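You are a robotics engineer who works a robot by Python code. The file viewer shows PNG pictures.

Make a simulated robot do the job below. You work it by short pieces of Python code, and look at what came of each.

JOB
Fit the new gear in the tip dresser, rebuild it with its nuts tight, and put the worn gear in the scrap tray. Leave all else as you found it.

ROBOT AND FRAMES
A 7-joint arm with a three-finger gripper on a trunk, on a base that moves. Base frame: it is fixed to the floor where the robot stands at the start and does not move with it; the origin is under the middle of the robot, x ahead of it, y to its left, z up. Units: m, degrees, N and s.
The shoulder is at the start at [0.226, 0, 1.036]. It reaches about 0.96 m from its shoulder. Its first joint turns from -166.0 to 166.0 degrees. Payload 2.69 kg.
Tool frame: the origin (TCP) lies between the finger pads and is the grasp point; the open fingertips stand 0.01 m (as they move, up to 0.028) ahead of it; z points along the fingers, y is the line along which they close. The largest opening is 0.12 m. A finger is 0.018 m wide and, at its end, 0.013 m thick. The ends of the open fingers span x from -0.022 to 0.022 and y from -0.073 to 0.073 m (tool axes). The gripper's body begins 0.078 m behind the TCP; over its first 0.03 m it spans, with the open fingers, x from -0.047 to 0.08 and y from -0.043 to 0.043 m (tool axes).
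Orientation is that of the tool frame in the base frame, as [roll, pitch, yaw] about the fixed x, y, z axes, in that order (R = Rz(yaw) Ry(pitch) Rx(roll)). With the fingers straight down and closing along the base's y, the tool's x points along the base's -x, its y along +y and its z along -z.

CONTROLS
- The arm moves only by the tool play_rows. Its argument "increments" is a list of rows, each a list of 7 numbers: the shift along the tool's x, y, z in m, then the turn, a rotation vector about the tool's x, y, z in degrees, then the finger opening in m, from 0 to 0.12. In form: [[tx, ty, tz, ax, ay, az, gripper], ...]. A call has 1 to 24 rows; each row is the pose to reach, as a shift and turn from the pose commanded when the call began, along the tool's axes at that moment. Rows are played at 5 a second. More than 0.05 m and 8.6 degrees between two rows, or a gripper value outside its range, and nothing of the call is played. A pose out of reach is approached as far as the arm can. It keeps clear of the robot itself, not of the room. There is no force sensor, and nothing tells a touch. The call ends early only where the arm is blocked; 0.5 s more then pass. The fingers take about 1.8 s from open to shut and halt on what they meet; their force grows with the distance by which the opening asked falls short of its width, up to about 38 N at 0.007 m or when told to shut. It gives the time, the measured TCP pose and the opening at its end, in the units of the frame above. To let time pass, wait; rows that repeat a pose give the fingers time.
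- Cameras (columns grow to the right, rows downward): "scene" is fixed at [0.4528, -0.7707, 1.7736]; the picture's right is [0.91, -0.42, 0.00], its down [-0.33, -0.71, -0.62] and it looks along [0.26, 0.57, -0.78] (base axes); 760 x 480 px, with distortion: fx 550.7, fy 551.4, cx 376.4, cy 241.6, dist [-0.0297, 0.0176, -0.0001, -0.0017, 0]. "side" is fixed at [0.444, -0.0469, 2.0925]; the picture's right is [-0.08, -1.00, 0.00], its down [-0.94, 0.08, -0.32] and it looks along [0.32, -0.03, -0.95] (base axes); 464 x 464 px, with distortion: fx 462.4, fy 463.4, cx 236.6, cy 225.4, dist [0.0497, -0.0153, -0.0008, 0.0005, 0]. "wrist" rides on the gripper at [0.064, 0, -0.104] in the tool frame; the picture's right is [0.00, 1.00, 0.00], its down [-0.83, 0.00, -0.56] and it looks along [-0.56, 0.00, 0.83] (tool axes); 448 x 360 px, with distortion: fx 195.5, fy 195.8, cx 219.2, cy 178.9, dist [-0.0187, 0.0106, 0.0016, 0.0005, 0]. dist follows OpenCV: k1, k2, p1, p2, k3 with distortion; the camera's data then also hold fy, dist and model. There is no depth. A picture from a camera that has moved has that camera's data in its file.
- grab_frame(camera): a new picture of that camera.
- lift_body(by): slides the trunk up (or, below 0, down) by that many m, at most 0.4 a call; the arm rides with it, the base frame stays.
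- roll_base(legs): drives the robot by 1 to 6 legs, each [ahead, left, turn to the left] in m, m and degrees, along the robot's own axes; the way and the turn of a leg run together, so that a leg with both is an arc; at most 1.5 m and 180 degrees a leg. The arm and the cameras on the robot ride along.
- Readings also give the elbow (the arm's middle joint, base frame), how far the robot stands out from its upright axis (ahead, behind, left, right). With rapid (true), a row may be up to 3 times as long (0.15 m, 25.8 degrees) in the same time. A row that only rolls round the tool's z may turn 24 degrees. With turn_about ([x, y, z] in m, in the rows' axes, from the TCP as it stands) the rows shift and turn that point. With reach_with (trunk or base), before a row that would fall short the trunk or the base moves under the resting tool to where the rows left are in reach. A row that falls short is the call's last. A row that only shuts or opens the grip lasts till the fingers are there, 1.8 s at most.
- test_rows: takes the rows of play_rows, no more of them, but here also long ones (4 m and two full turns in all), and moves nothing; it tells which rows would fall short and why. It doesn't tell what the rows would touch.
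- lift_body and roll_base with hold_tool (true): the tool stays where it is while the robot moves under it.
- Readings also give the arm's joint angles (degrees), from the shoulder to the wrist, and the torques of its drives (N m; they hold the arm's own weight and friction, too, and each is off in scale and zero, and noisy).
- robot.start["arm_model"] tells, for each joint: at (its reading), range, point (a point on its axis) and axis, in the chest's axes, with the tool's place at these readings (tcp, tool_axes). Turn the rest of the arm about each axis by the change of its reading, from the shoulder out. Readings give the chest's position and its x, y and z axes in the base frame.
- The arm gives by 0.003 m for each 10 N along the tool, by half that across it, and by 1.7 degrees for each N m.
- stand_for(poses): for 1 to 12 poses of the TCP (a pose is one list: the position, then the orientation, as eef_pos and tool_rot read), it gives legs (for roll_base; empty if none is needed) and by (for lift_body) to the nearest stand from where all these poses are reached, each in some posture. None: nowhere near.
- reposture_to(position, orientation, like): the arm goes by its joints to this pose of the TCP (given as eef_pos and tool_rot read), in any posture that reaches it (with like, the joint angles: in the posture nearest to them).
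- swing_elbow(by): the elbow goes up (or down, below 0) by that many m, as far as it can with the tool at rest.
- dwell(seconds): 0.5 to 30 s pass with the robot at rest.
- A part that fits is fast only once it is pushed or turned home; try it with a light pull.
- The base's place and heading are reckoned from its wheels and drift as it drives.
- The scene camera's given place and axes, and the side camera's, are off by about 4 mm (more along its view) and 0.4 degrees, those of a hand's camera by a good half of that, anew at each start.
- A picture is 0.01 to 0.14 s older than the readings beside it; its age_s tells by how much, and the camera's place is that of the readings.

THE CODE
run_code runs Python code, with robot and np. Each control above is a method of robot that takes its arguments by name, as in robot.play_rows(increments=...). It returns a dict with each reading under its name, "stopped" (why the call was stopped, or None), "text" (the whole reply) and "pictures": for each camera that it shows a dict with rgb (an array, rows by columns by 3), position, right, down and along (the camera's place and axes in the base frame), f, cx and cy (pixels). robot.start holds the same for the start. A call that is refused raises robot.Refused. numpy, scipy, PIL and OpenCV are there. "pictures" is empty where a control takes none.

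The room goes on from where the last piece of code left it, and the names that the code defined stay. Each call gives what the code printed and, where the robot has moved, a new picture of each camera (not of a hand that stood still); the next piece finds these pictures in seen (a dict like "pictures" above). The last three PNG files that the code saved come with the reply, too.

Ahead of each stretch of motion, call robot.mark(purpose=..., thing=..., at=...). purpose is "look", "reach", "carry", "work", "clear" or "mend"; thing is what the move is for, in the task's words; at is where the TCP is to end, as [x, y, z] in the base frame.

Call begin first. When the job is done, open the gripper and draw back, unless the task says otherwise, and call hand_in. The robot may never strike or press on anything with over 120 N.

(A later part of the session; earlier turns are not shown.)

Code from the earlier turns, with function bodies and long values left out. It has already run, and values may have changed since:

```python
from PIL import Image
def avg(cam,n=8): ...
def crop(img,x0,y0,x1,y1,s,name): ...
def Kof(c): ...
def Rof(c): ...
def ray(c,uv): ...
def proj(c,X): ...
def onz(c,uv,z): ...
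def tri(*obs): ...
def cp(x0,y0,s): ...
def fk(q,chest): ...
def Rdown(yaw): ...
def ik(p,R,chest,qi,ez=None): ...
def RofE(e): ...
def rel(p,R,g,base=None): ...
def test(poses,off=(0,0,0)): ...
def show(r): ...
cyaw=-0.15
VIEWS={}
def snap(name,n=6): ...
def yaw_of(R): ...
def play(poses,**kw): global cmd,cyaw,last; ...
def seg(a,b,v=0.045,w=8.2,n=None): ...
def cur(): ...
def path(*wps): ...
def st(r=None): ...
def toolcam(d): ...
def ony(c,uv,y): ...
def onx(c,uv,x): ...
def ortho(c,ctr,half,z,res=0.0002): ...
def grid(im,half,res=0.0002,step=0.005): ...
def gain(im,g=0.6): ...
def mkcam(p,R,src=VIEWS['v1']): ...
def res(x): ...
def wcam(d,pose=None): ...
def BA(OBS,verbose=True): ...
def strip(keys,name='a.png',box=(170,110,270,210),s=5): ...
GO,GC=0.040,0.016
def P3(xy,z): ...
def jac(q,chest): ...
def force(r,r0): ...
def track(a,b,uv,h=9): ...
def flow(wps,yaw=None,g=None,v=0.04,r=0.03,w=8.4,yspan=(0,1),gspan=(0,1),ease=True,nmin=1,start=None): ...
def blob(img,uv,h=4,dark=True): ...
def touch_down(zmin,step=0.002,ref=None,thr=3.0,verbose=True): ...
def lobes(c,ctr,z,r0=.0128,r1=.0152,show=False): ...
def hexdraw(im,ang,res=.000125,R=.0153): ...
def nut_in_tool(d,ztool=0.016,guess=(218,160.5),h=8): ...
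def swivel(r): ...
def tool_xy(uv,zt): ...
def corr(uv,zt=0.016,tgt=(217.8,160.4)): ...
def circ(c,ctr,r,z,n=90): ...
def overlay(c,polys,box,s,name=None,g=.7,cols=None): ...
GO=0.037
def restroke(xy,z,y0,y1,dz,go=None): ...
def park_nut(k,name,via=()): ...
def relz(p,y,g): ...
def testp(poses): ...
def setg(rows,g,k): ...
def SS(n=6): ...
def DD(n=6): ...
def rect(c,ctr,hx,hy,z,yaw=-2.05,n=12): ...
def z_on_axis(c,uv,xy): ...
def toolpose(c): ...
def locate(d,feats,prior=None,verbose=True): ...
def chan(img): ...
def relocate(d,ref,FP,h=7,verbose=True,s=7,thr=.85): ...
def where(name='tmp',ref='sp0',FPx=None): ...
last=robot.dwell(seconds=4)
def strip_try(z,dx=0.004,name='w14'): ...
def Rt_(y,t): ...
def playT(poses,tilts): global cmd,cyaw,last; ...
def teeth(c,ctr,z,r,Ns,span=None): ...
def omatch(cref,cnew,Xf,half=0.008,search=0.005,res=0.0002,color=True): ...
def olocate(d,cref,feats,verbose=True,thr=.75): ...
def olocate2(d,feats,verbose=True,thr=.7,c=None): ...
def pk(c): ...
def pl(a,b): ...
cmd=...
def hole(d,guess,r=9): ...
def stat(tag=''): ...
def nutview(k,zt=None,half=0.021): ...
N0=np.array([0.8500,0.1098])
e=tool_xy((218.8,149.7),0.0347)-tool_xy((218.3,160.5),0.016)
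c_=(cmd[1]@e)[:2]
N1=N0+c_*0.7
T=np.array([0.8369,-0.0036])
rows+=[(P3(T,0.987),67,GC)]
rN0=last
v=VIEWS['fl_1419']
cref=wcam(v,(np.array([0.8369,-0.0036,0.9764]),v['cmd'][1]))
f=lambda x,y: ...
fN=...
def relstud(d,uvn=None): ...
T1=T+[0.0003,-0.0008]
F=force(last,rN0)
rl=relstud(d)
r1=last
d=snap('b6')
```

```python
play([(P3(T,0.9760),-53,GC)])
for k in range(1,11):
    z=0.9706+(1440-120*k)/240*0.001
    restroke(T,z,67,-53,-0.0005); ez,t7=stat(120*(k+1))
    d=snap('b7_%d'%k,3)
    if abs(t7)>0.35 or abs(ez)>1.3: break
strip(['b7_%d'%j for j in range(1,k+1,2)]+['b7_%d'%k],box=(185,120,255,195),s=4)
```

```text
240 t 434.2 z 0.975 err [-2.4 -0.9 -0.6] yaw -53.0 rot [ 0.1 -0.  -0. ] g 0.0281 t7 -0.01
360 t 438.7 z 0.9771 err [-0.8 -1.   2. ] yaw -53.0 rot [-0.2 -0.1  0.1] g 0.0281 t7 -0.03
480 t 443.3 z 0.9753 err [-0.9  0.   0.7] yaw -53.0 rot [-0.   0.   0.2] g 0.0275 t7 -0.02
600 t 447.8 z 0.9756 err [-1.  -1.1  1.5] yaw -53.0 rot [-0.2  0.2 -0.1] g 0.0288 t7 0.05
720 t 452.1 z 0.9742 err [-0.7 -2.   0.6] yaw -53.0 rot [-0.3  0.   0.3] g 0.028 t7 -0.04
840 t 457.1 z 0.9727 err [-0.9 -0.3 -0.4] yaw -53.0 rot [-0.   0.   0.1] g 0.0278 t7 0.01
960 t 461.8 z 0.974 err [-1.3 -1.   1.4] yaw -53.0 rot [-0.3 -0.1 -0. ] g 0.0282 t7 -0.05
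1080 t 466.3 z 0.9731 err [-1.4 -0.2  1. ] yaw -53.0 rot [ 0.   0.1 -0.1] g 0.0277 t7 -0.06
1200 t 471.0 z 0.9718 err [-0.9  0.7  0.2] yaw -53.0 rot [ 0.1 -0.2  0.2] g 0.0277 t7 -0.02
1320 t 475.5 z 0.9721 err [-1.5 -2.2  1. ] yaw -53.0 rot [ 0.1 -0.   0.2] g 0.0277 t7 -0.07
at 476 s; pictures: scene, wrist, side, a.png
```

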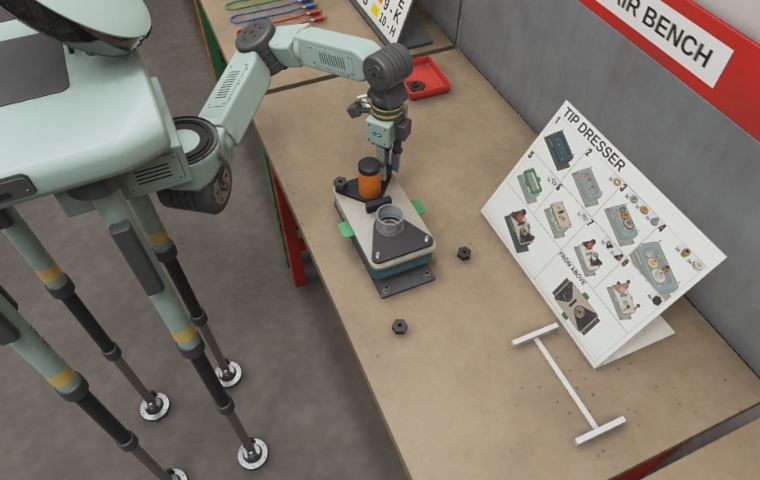

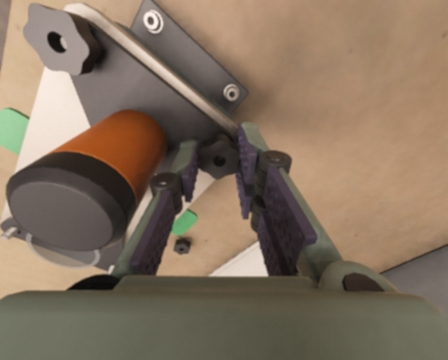

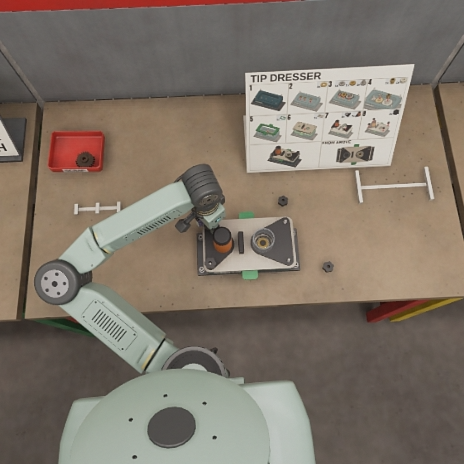

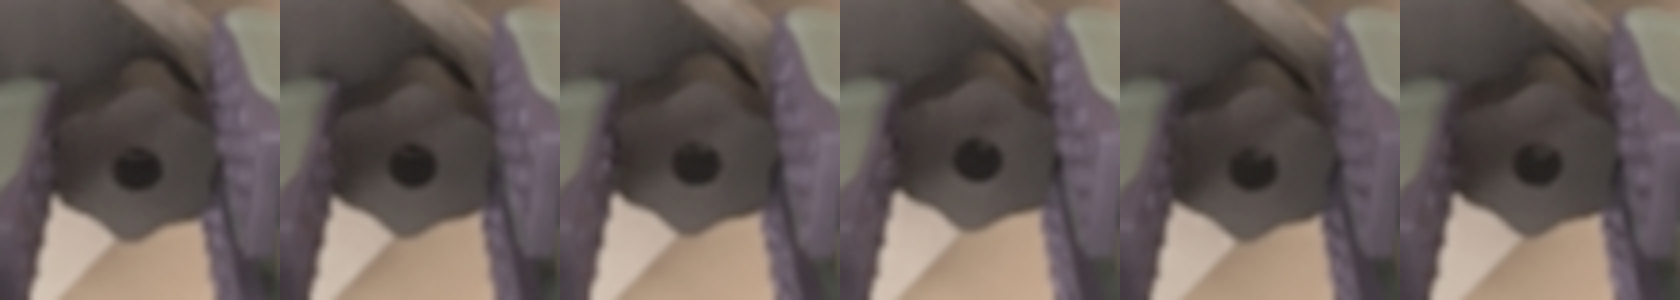

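```python
restroke(T,0.9711,67,-29,-0.0004); ez,t7=stat(1416)
if t7<0.3:
    play([(P3(T,0.9706),-52.9,GC)]); ez,t7=stat(1440)
d=snap('b8',4)
if t7<0.3:
    restroke(T,0.9706,62,38.5,0); tot=1463.5; ez,t7=stat(tot); d=snap('b9_0',4); i=0
    while cyaw>-40 and t7<0.45:
        tot+=12; i+=1
        play([(cmd[0],cyaw-12,GC)]); ez,t7=stat(tot); d=snap('b9_%d'%i,4)
        if i>=3: break
    ks=['b8']+['b9_%d'%j for j in range(i+1)]
else: ks=['b8']
Image.fromarray(np.hstack([nutview(k) for k in ks])).save('a.png')
```

```text
1416 t 479.9 z 0.9716 err [-1.5 -1.5  0.9] yaw -29.0 rot [ 0.   0.1 -0.1] g 0.0278 t7 0.03
1440 t 480.5 z 0.9715 err [-1.8 -1.4  0.9] yaw -52.9 rot [-0.  -0.1  0.3] g 0.0278 t7 0.09
1463.5 t 483.9 z 0.9695 err [-0.8 -0.9 -1.1] yaw 38.5 rot [0.  0.3 0.5] g 0.0282 t7 0.25
1475.5 t 484.4 z 0.9695 err [-0.8 -0.8 -1.1] yaw 26.5 rot [-0.   0.1  0.9] g 0.0282 t7 0.46
at 484 s; pictures: scene, wrist, side, a.png
```

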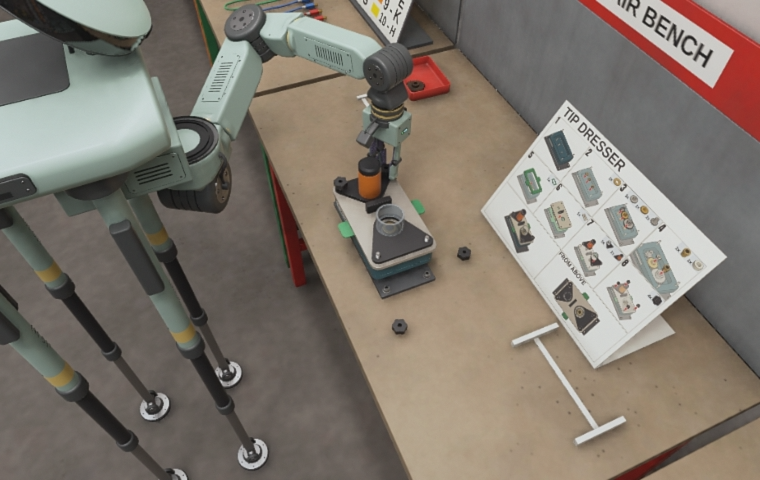

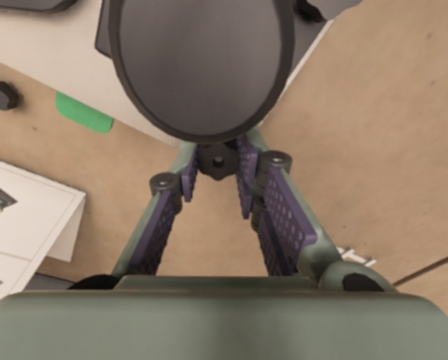

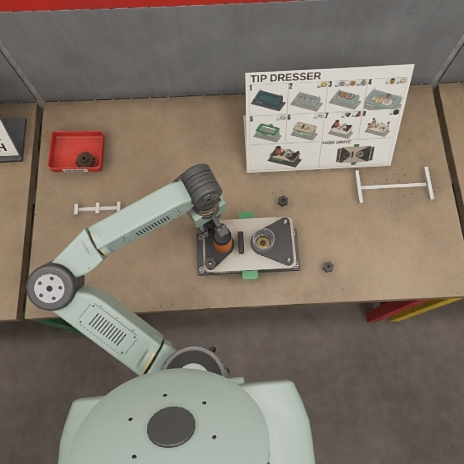

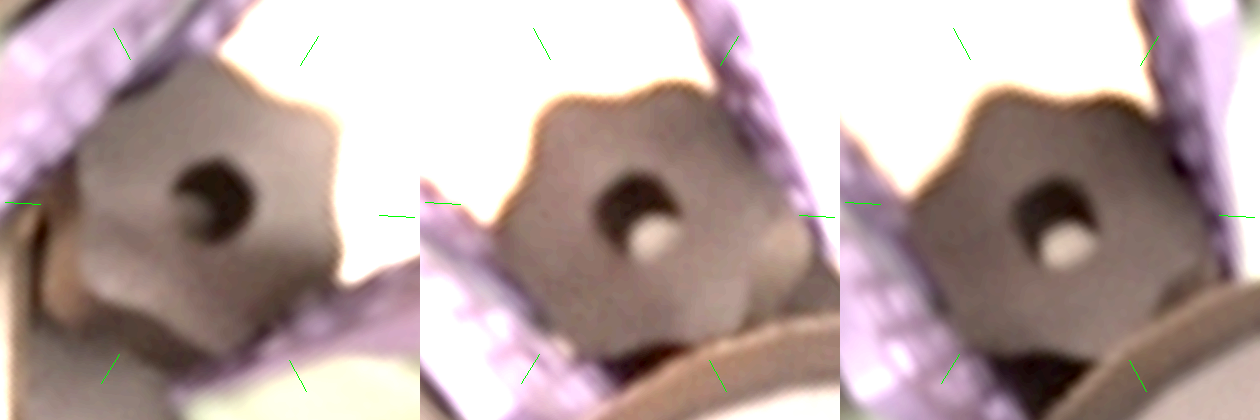

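```python
play([(cmd[0],cyaw-9,GC)]); stat(1484); d=snap('b10',4)
Image.fromarray(np.hstack([nutview(k) for k in ['fl1','b9_1','b10']])).save('a.png')
```

```text
1484 t 484.9 z 0.9703 err [ 0.  -0.7 -0.3] yaw 17.5 rot [-0.1 -0.3  0.9] g 0.0275 t7 0.35
at 485 s; pictures: scene, wrist, side, a.png
```

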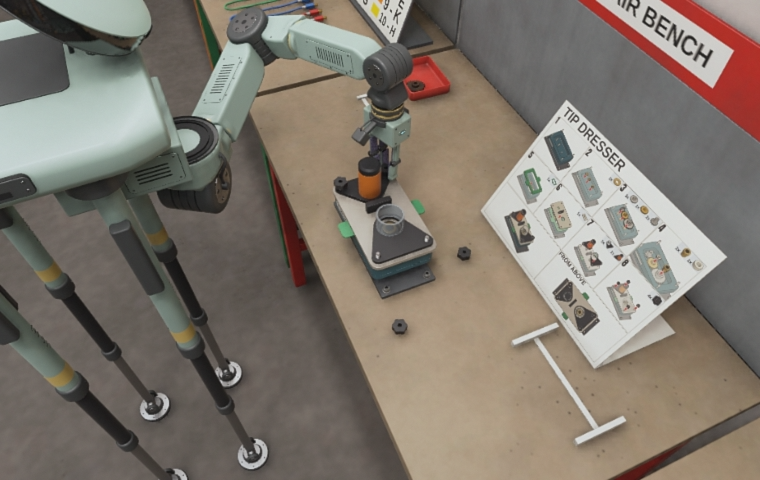

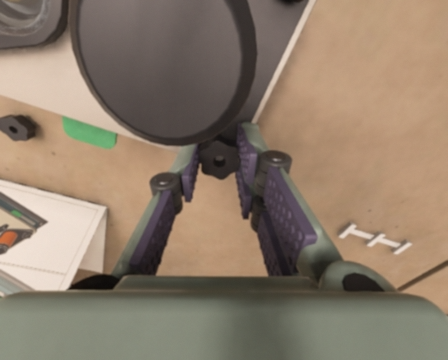

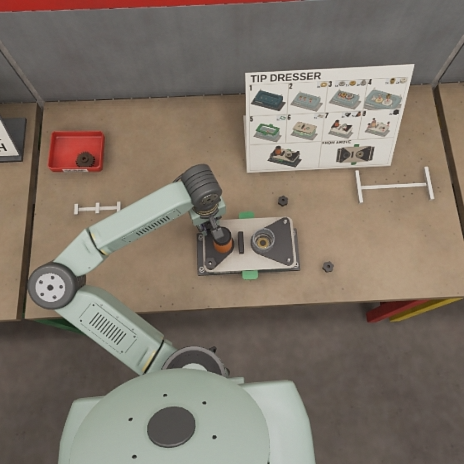

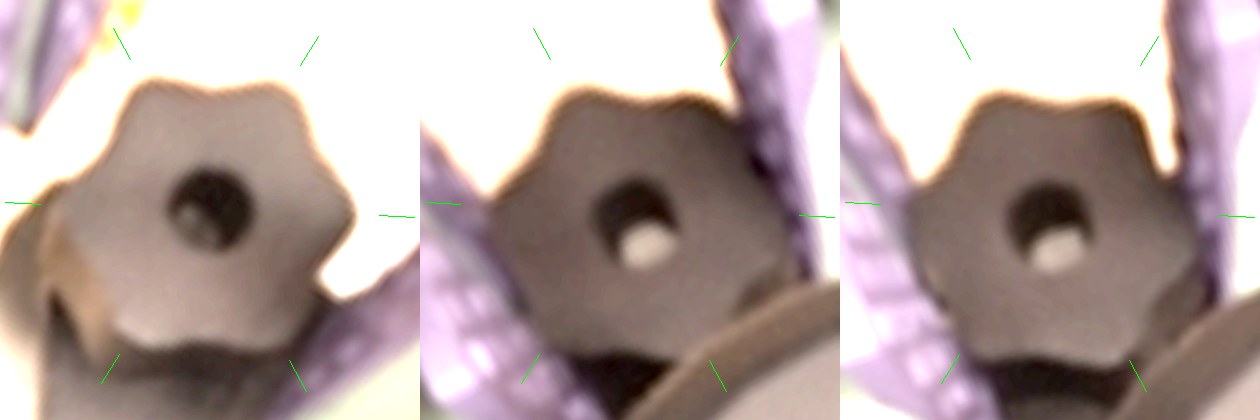

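```python
T=cmd[0][:2].copy()
robot.mark(purpose="clear",thing="nut",at=[T[0],T[1],1.003])
play([(cmd[0],cyaw,GO),(cmd[0],cyaw,GO)])
N0=np.array([0.9200,-0.2150])
robot.mark(purpose="reach",thing="nut",at=[N0[0],N0[1],0.881])
rows=flow([P3(T,1.003),np.array([0.885,-0.015,1.003]),P3(N0,0.99),P3(N0,0.905)],yaw=108,r=[0.012,0.03,0.05],yspan=(0.2,0.95),v=0.036)
rows+=[(P3(N0,0.900),108,GO)]
print([(r[0].round(3).tolist(),round(r[1])) for r in rows])
play(rows); st()
d=snap('e0')
strip(['p5','e0'],box=(170,110,270,210),s=6)
```

```text
[([0.837, -0.004, 0.981], 18), ([0.838, -0.004, 0.997], 18), ([0.856, -0.008, 1.003], 18), ([0.877, -0.018, 1.003], 26), ([0.889, -0.041, 1.001], 34), ([0.894, -0.069, 0.999], 42), ([0.9, -0.098, 0.998], 50), ([0.905, -0.128, 0.996], 58), ([0.91, -0.157, 0.994], 66), ([0.915, -0.185, 0.989], 74), ([0.918, -0.206, 0.974], 82), ([0.92, -0.214, 0.952], 90), ([0.92, -0.215, 0.932], 98), ([0.92, -0.215, 0.916], 106), ([0.92, -0.215, 0.905], 108), ([0.92, -0.215, 0.9], 108)]
t 489.1 pos [0.9192, -0.2172, 0.8999] err mm [-0.8 -2.2 -0.1] yaw 108 rot err [ 0.1 -0.3  0.1] g 0.0373 q7 -2.4 tau [-0.21, 19.17, -10.5, -2.41, 0.12, -0.19, -0.05]
at 489 s; pictures: scene, wrist, side, a.png
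```

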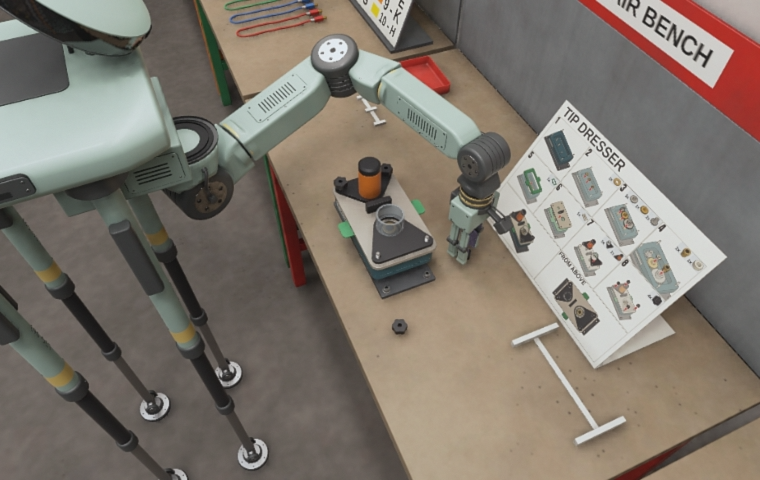

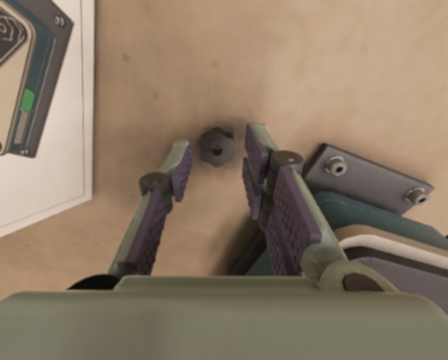

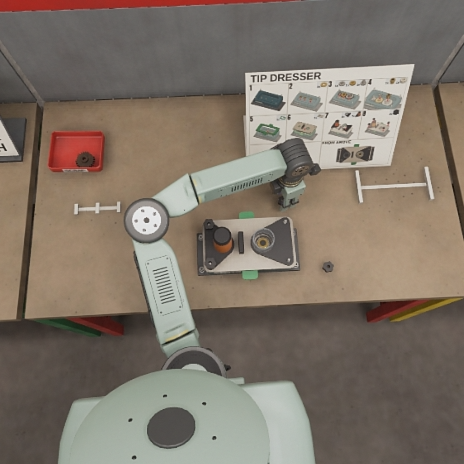

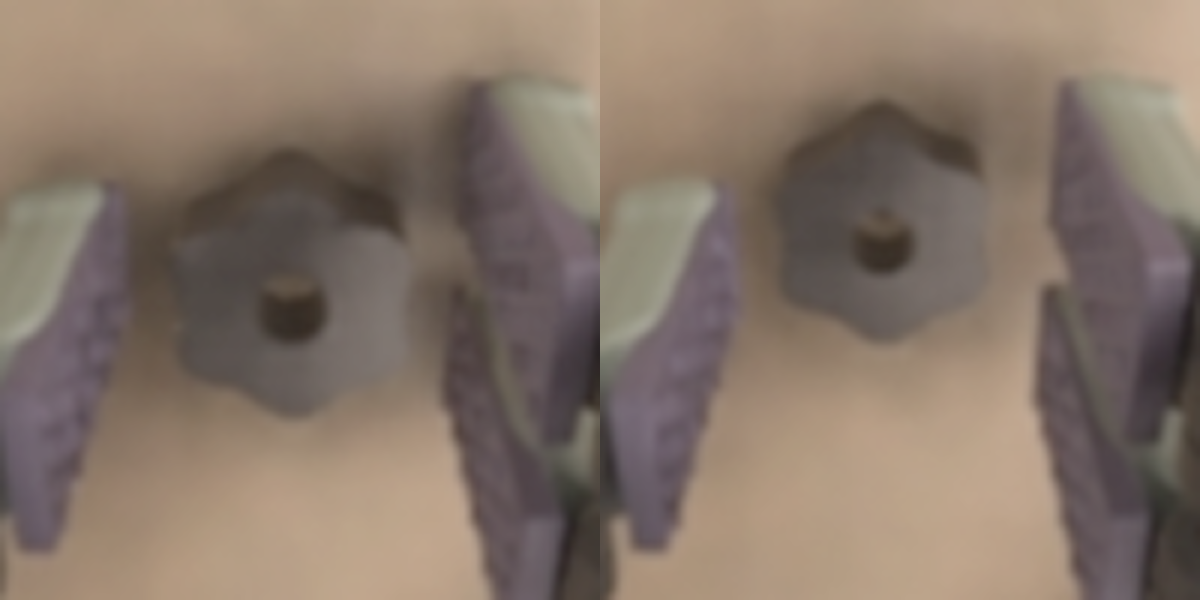

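```python
e=tool_xy((216.8,149.7),0.0345)-tool_xy((218.3,160.5),0.016); c_=(cmd[1]@e)[:2]; print(e,c_)
N1=N0+c_*0.7
play(flow([P3(N1,0.8808)],v=0.012)); 
play([(cmd[0],108,GC),(cmd[0],108,GC)]); st(); print(last['elbow'])
d=snap('e1'); assert 0.027<last['grip_width']<0.0295
T=np.array([0.8304,-0.2044])
robot.mark(purpose="carry",thing="nut",at=[T[0],T[1],0.9764])
rows=flow([P3(N1,1.003),P3(T,1.003),P3(T,0.989)],yaw=258,r=[0.04,0.012],v=0.03,yspan=(0.14,1.0))
rows+=[(P3(T,0.987),258,GC)]
print([(r[0].round(3).tolist(),round(r[1])) for r in rows])
play(rows); st(); rN0=last
d=snap('e2')
strip(['fr5','e2'],box=(190,130,250,190),s=10,name='b.png')
strip(['fr5','e2'],box=(0,0,448,300),s=2)
```

```text
[-0.0007 -0.0013  0.0185] [0.001  0.0011]
t 491.1 pos [0.9191, -0.2127, 0.8822] err mm [-1.6  1.5  1.4] yaw 108 rot err [ 0.1 -0.2  0. ] g 0.0284 q7 -2.7 tau [-0.59, 19.74, -10.38, -2.23, -0.07, -0.03, -0.12]
[0.7921, 0.1238, 1.1354]
[([0.921, -0.214, 0.885], 108), ([0.921, -0.214, 0.891], 108), ([0.921, -0.214, 0.899], 108), ([0.921, -0.214, 0.907], 117), ([0.921, -0.214, 0.917], 125), ([0.921, -0.214, 0.928], 133), ([0.921, -0.214, 0.94], 142), ([0.921, -0.214, 0.952], 150), ([0.921, -0.214, 0.965], 158), ([0.919, -0.214, 0.978], 167), ([0.914, -0.213, 0.99], 175), ([0.904, -0.212, 0.998], 183), ([0.892, -0.211, 1.002], 192), ([0.88, -0.21, 1.003], 200), ([0.868, -0.209, 1.003], 208), ([0.857, -0.207, 1.003], 216), ([0.847, -0.206, 1.003], 225), ([0.839, -0.205, 1.003], 233), ([0.833, -0.205, 0.999], 241), ([0.831, -0.204, 0.993], 250), ([0.83, -0.204, 0.989], 258), ([0.83, -0.204, 0.987], 258)]
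t 496.0 pos [0.8292, -0.2061, 0.9878] err mm [-1.2 -1.7  0.8] yaw 258 rot err [0.  0.1 0. ] g 0.0284 q7 -162.5 tau [-0.32, 15.51, -9.5, -3.49, 0.07, 0.03, -0.01]
at 496 s; pictures: scene, wrist, side, b.png, a.png
```

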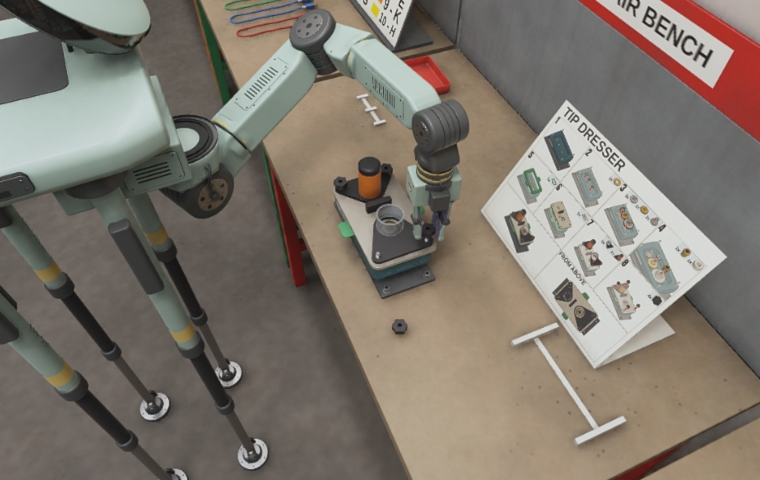

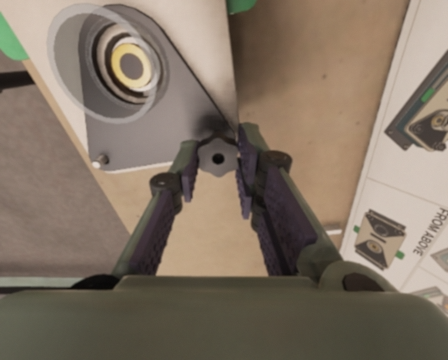

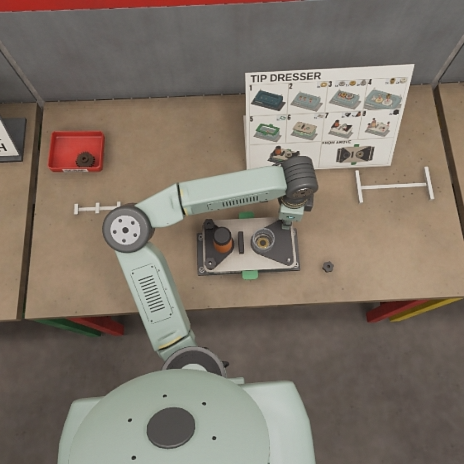

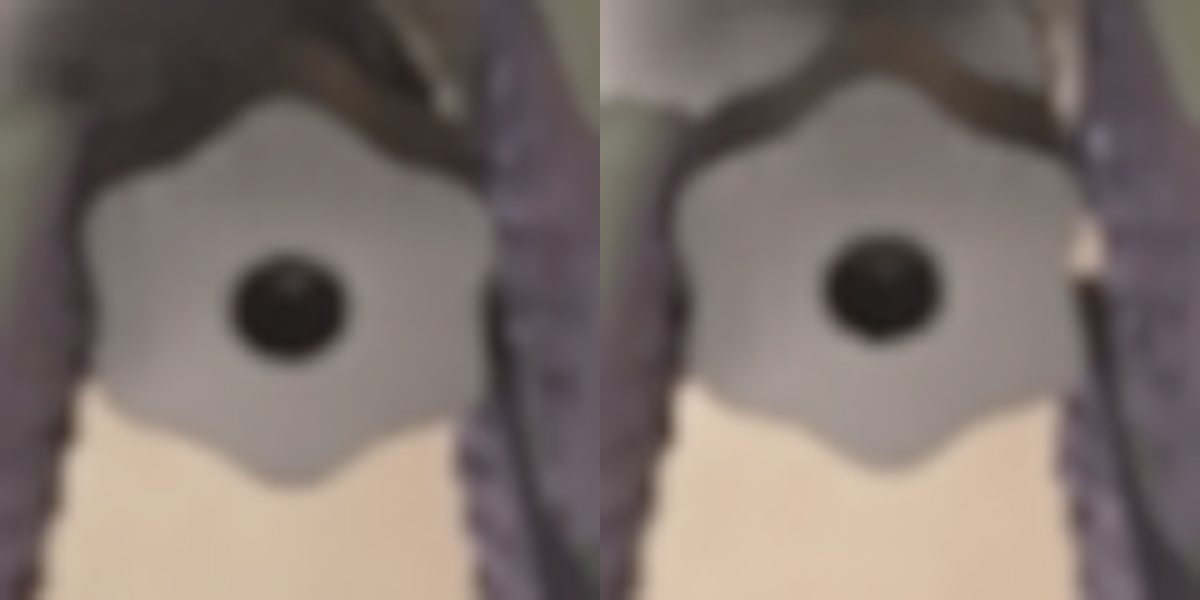

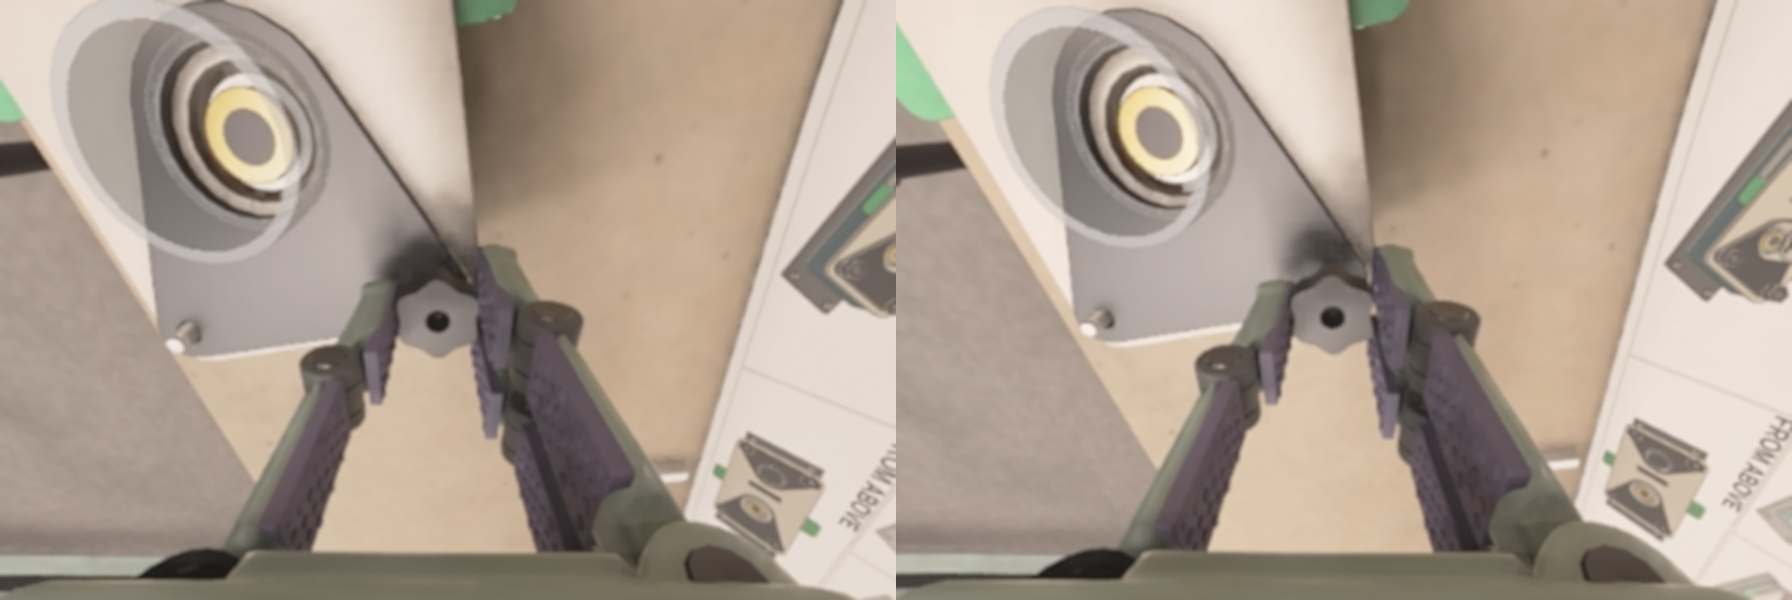

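```python
v=VIEWS['fr5']; cref=wcam(v,(np.array([0.8304,-0.2044,0.9754]),v['cmd'][1]))
f=lambda x,y:(x/2-.25,y/2-.25)
fN=[(cref,onz(cref,f(244,135),0.933),0.009),(cref,onz(cref,f(176,346),0.948),0.004),(cref,onz(cref,f(658,158),0.848),0.006),(cref,onz(cref,f(726,256),0.848),0.006),(cref,onz(cref,f(627,294),0.848),0.007),(cref,onz(cref,f(678,477),0.85),0.012)]
rl=relstud(VIEWS['e2'])
dn=cmd[1]@(tool_xy((217.8,158.3),0.0165)-tool_xy((218.5,160.3),0.016)); print('nut in hand',(dn*1000).round(1),'nut rel stud',((rl+dn)*1000).round(1))
```

```text
tool [ 0.8302 -0.2048  0.9879] -cmd [-0.2 -0.4  0.9] rot [-0.12  0.04 -0.22] 6 of 6 resid [[0.1, 0.0], [-0.1, 0.0], [0.1, 0.0], [-0.2, -0.1], [0.0, -0.1], [-0.0, 0.2]]
rel to on-stud pose [-0.2 -0.4 12.5]
nut in hand [-0.2  1.3 -0.5] nut rel stud [-0.4  0.9 12. ]
at 496 s; pictures: none, as the robot has not moved
```

```python
T1=T+[0.0004,-0.0012]
play(flow([P3(T1,0.9845),P3(T1,0.9790)],v=0.003,r=0.001)); stat(); F=force(last,rN0); print(F)
d=snap('e3'); rl=relstud(d); print(((rl+dn)*1000).round(1))
assert F[2]>-4.5 and rl[2]<0.0065 and np.linalg.norm((rl+dn)[:2])<0.002
play(flow([P3(T1,0.9748)],v=0.003)); stat(); F=force(last,rN0); print(F)
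d=snap('e4'); rl=relstud(d)
robot.mark(purpose="work",thing="nut",at=[T[0],T[1],0.9704])
play(seg(cur(),(P3(T,0.9740),-42,GC),w=23.9)); stat(); r1=last
d=snap('e5')
play([(P3(T,0.9793),-42,GC)]); stat(); print(force(last,r1))
d=snap('e6')
strip(['e4','e5','e6'],box=(160,100,280,220),s=4)
```

```text
t 497.1 z 0.981 err [-1.5  0.5  2. ] yaw 258.0 rot [ 0.   0.1 -0.1] g 0.0284 t7 0.03
[ 0.3  0.  -0.7]
tool [ 0.8307 -0.2051  0.9806] -cmd [-0.1  0.5  1.6] rot [-0.11  0.   -0.37] 6 of 6 resid [[0.0, -0.1], [-0.0, 0.0], [0.1, 0.2], [-0.0, -0.0], [-0.6, 0.0], [0.1, -0.0]]
rel to on-stud pose [ 0.3 -0.7  5.2]
[0.1 0.6 4.7]
 t 497.7 z 0.9772 err [-0.7 -0.9  2.4] yaw 258.0 rot [ 0.1  0.4 -0.2] g 0.0278 t7 0.0
[ 2.4 -0.6 -0.9]
tool [ 0.8304 -0.2059  0.9758] -cmd [-0.4 -0.3  1. ] rot [ 0.01  0.04 -0.44] 6 of 6 resid [[-0.0, -0.1], [0.1, 0.1], [0.2, -0.1], [-0.0, -0.0], [-0.4, 0.1], [-0.1, 0.1]]
rel to on-stud pose [-0.  -1.5  0.4]
 t 500.7 z 0.9756 err [ 0.9 -0.6  1.6] yaw -42.0 rot [-0.1 -0.1  0.1] g 0.0276 t7 -0.05
 t 501.0 z 0.9756 err [ 0.9 -0.6 -3.7] yaw -42 rot [-0.1 -0.2  0.1] g 0.0276 t7 -0.17
[-4.1 -0.8 14.2]
at 501 s; pictures: scene, wrist, side, a.png
```

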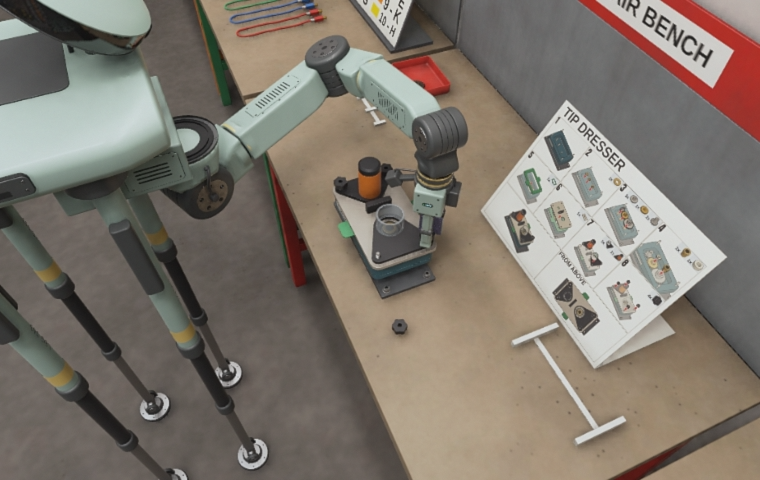

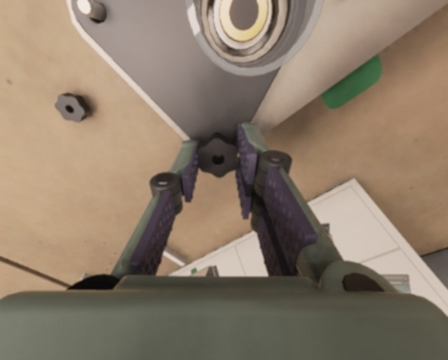

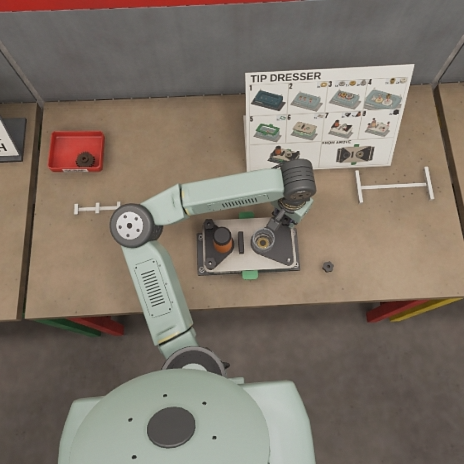

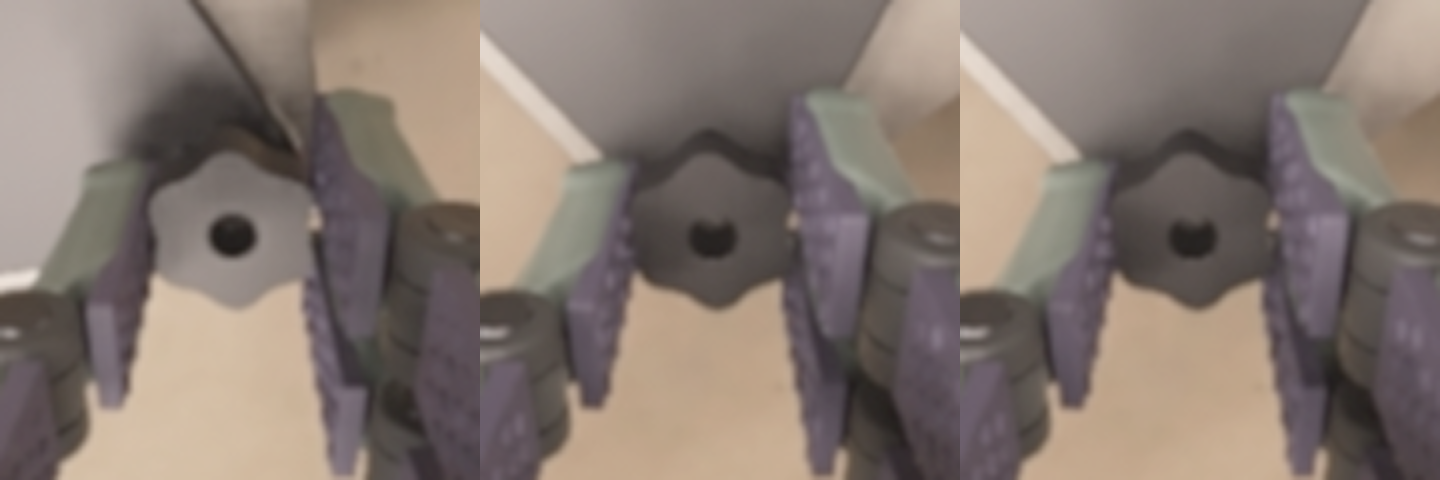

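```python
play([(P3(T,0.9755),-42,GC)])
for k in range(1,4):
    z=0.9704+(1460-300*k)/240*0.001
    restroke(T,z,258,-42,-0.00125); ez,t7=stat(300*(k+1))
    d=snap('e7_%d'%k,3)
    assert abs(t7)<0.35 and abs(ez)<1.3
restroke(T,0.9715,258,42,-0.0009); tot=1416; ez,t7=stat(tot); d=snap('e8_0',4); i=0
while cyaw>-45 and t7<0.42:
    s_=20 if t7<0.13 else 12
    s_=min(s_,cyaw+50); tot+=s_; i+=1
    play([(cmd[0]-[0,0,s_/240*.001],cyaw-s_,GC)]); ez,t7=stat(tot); d=snap('e8_%d'%i,4)
ks=['e8_%d'%j for j in range(max(0,i-3),i+1)]
Image.fromarray(np.hstack([nutview(k) for k in ks])).save('a.png')
```

```text
600 t 509.1 z 0.9746 err [ 0.3 -1.   0.6] yaw -42.0 rot [-0.2 -0.1 -0.1] g 0.0276 t7 -0.04
900 t 516.6 z 0.9727 err [-0.4  0.1 -0. ] yaw -42.0 rot [-0.2  0.1  0.2] g 0.0285 t7 -0.05
1200 t 524.3 z 0.9734 err [ 0.4 -1.4  1.9] yaw -42.0 rot [-0.1 -0.4 -0.1] g 0.0281 t7 -0.04
1416 t 531.3 z 0.9718 err [0.4 0.6 1.2] yaw 42.0 rot [-0.2  0.1  0.1] g 0.0281 t7 -0.06
1436 t 531.9 z 0.9718 err [0.3 0.5 1.3] yaw 22.0 rot [-0.2  0.1  0.3] g 0.0281 t7 0.08
1456 t 532.5 z 0.9717 err [0.1 0.5 1.3] yaw 2.0 rot [-0.   0.1  0.3] g 0.0281 t7 0.19
1468 t 533.1 z 0.9716 err [0.3 0.4 1.2] yaw -10.0 rot [-0.2  0.   0.4] g 0.0277 t7 0.39
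1480 t 533.8 z 0.9715 err [0.2 0.2 1.2] yaw -22.0 rot [-0.1 -0.1  0.6] g 0.0277 t7 0.49
at 534 s; pictures: scene, wrist, side, a.png
```

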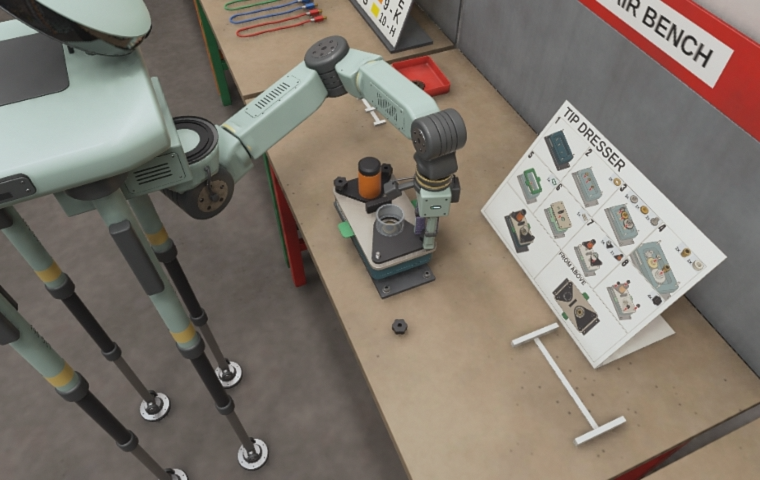

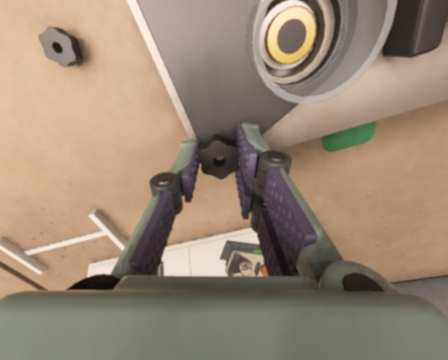

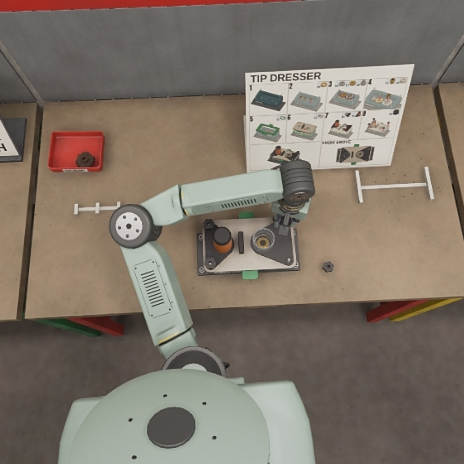

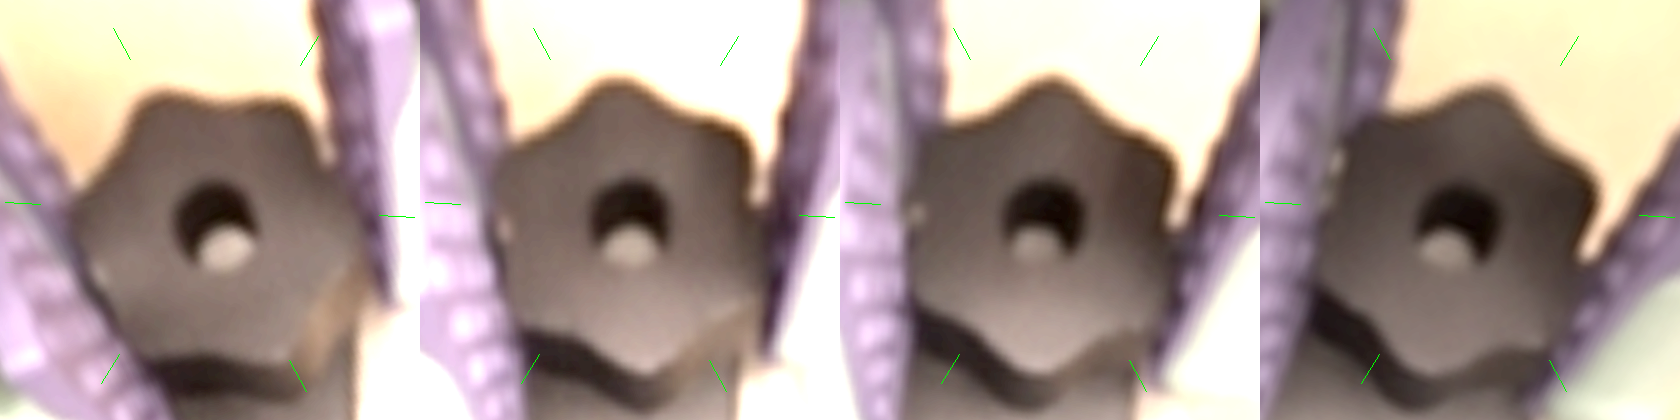

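```python
play([(cmd[0],cyaw-10,GC)]); stat(1490); d=snap('e9',4)
Image.fromarray(np.hstack([nutview(k) for k in ['e8_3','e8_4','e9']])).save('a.png')
```

```text
1490 t 534.4 z 0.9713 err [-1.5  0.5  1. ] yaw -32.0 rot [-0.1  0.1  1. ] g 0.0279 t7 0.51
at 534 s; pictures: scene, wrist, side, a.png
```

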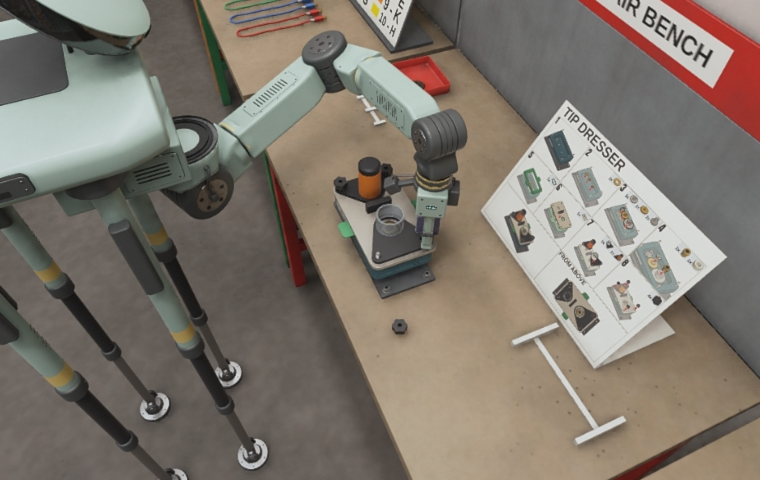

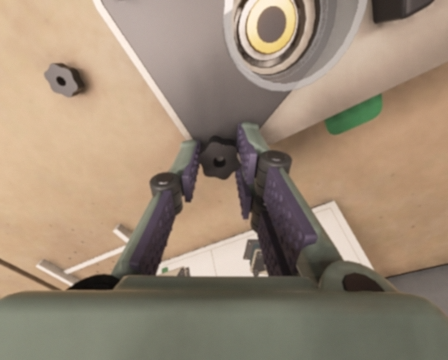

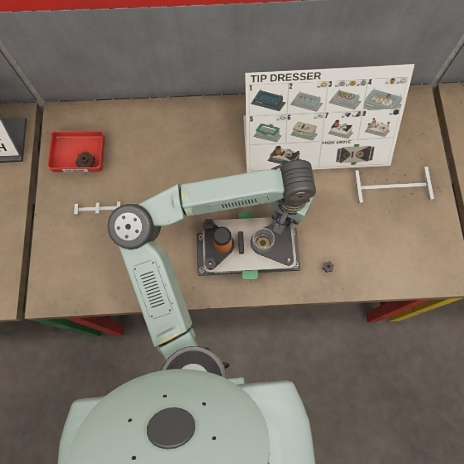

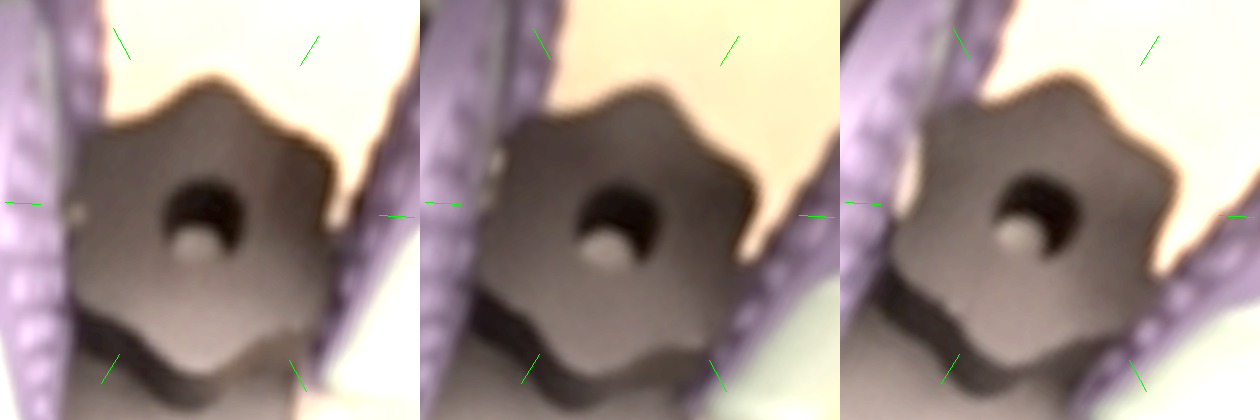

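```python
T=cmd[0][:2].copy(); print(last['elbow'])
robot.mark(purpose="clear",thing="nut",at=[T[0],T[1],1.003])
play([(cmd[0],cyaw,GO),(cmd[0],cyaw,GO)])
N0=np.array([0.7200,-0.3155])
robot.mark(purpose="reach",thing="nut",at=[N0[0],N0[1],0.881])
rows=flow([P3(T,1.005),np.array([0.81,-0.25,1.005]),P3(N0,0.995),P3(N0,0.935)],yaw=98,r=[0.012,0.03,0.04],yspan=(0.15,1.0),v=0.036)
print([(r[0].round(3).tolist(),round(r[1])) for r in rows])
play(rows); st(); print(last['elbow'])
d=snap('h0')
strip(['p3','h0'],box=(170,100,270,200),s=6)
```

```text
[0.7842, 0.149, 1.1407]
[([0.83, -0.204, 0.976], -32), ([0.83, -0.204, 0.984], -32), ([0.83, -0.204, 0.994], -31), ([0.828, -0.209, 1.004], -23), ([0.823, -0.221, 1.005], -15), ([0.817, -0.234, 1.005], -7), ([0.808, -0.247, 1.004], 1), ([0.797, -0.258, 1.004], 9), ([0.785, -0.268, 1.002], 18), ([0.771, -0.278, 1.001], 26), ([0.758, -0.288, 0.999], 34), ([0.745, -0.297, 0.997], 42), ([0.734, -0.305, 0.992], 50), ([0.726, -0.311, 0.982], 58), ([0.721, -0.314, 0.97], 66), ([0.72, -0.315, 0.958], 74), ([0.72, -0.316, 0.948], 82), ([0.72, -0.316, 0.941], 90), ([0.72, -0.316, 0.935], 98)]
t 539.5 pos [0.7182, -0.3152, 0.9359] err mm [-1.8  0.3  0.9] yaw 98.0 rot err [ 0. -0.  0.] g 0.0372 q7 -25.2 tau [-0.31, 15.86, -9.43, -3.06, 0.0, -0.19, -0.18]
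[0.7939, 0.0357, 1.1585]
at 539 s; pictures: scene, wrist, side, a.png
```

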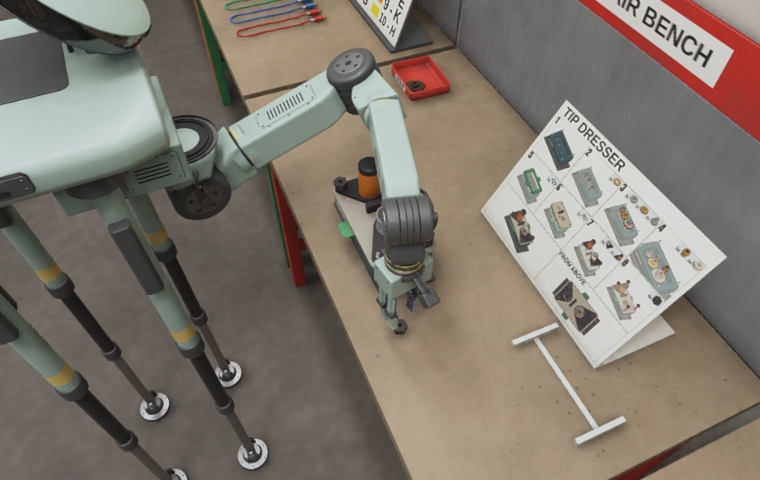

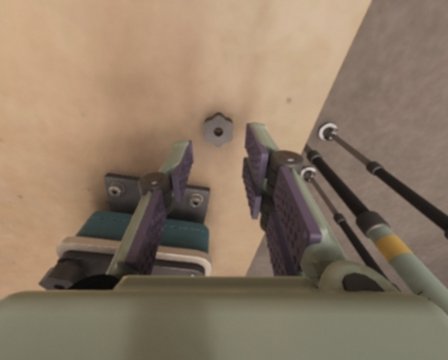

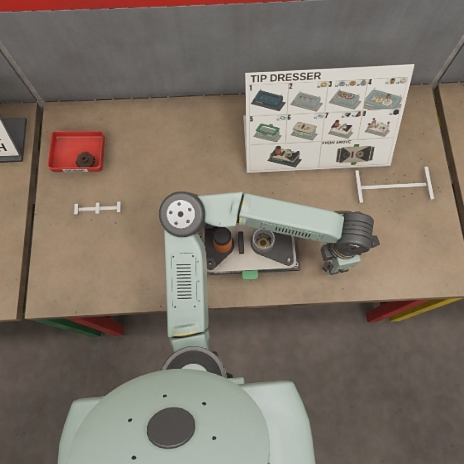

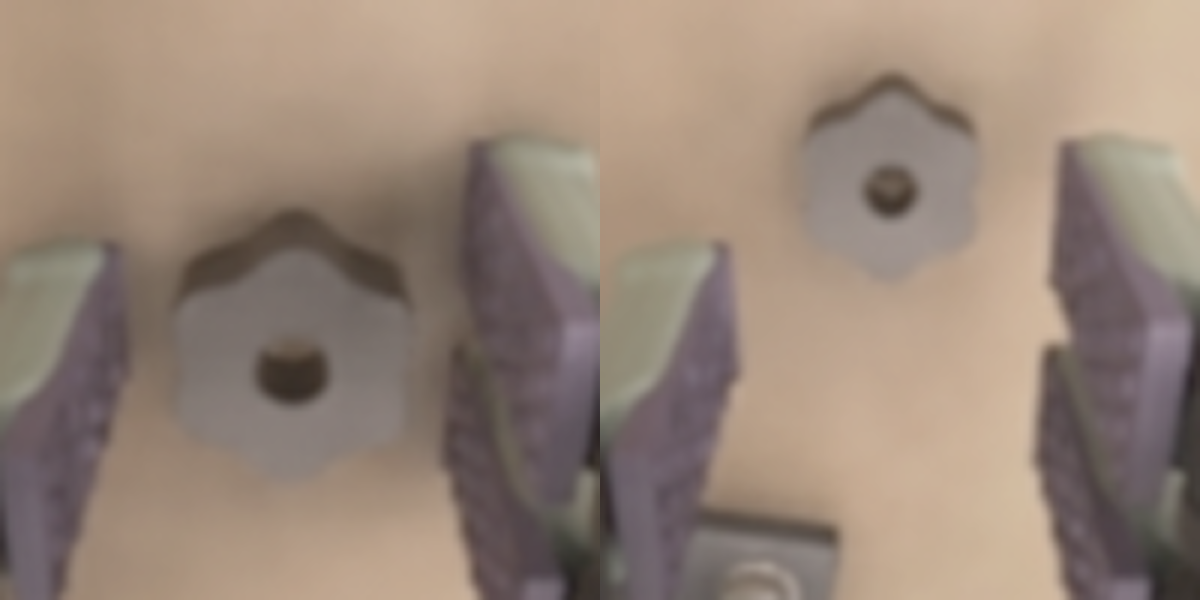

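```python
e=tool_xy((218.0,131.2),0.0704)-tool_xy((218.3,160.5),0.016); c_=(cmd[1]@e)[:2]; print(e,c_)
assert np.linalg.norm(c_)<0.003
N1=N0+c_*0.6
play(flow([P3(N1,0.8805)],v=0.018)); print(last['elbow'])
play([(cmd[0],98,GC),(cmd[0],98,GC)]); st()
d=snap('h1'); assert 0.027<last['grip_width']<0.0295
T=np.array([0.7260,-0.2006])
robot.mark(purpose="carry",thing="nut",at=[T[0],T[1],0.9764])
rows=flow([P3(N1,1.003),P3(T,1.003),P3(T,0.989)],yaw=248,r=[0.04,0.012],v=0.03,yspan=(0.1,1.0))
rows+=[(P3(T,0.987),248,GC)]
print([(r[0].round(3).tolist(),round(r[1])) for r in rows])
play(rows); st(); rN0=last
d=snap('h2')
strip(['s1','h2'],box=(190,130,250,190),s=10,name='b.png')
strip(['s1','h2'],box=(0,0,448,300),s=2)
```

```text
[ 0.0008 -0.0007  0.0544] [ 0.0008 -0.0007]
[0.8012, 0.0331, 1.1364]
t 541.9 pos [0.7198, -0.318, 0.8811] err mm [-0.7 -2.1  0.6] yaw 98 rot err [0.1 0.  0.1] g 0.0282 q7 -26.5 tau [-0.22, 16.64, -9.95, -2.31, -0.01, -0.1, -0.05]
[([0.72, -0.316, 0.886], 98), ([0.72, -0.316, 0.893], 98), ([0.72, -0.316, 0.902], 106), ([0.72, -0.316, 0.912], 115), ([0.72, -0.316, 0.924], 123), ([0.72, -0.316, 0.937], 131), ([0.72, -0.316, 0.951], 140), ([0.72, -0.316, 0.966], 148), ([0.721, -0.313, 0.981], 156), ([0.721, -0.305, 0.994], 165), ([0.722, -0.292, 1.001], 173), ([0.722, -0.277, 1.003], 181), ([0.723, -0.262, 1.003], 190), ([0.724, -0.248, 1.003], 198), ([0.724, -0.235, 1.003], 206), ([0.725, -0.223, 1.003], 215), ([0.725, -0.212, 1.003], 223), ([0.726, -0.204, 1.0], 231), ([0.726, -0.201, 0.994], 240), ([0.726, -0.201, 0.989], 248), ([0.726, -0.201, 0.987], 248)]
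t 546.5 pos [0.7245, -0.2006, 0.9879] err mm [-1.5  0.   0.9] yaw 248 rot err [0.1 0.1 0.2] g 0.0282 q7 -167.0 tau [-0.22, 12.95, -8.11, -4.15, 0.13, -0.09, -0.08]
at 547 s; pictures: scene, wrist, side, b.png, a.png
```

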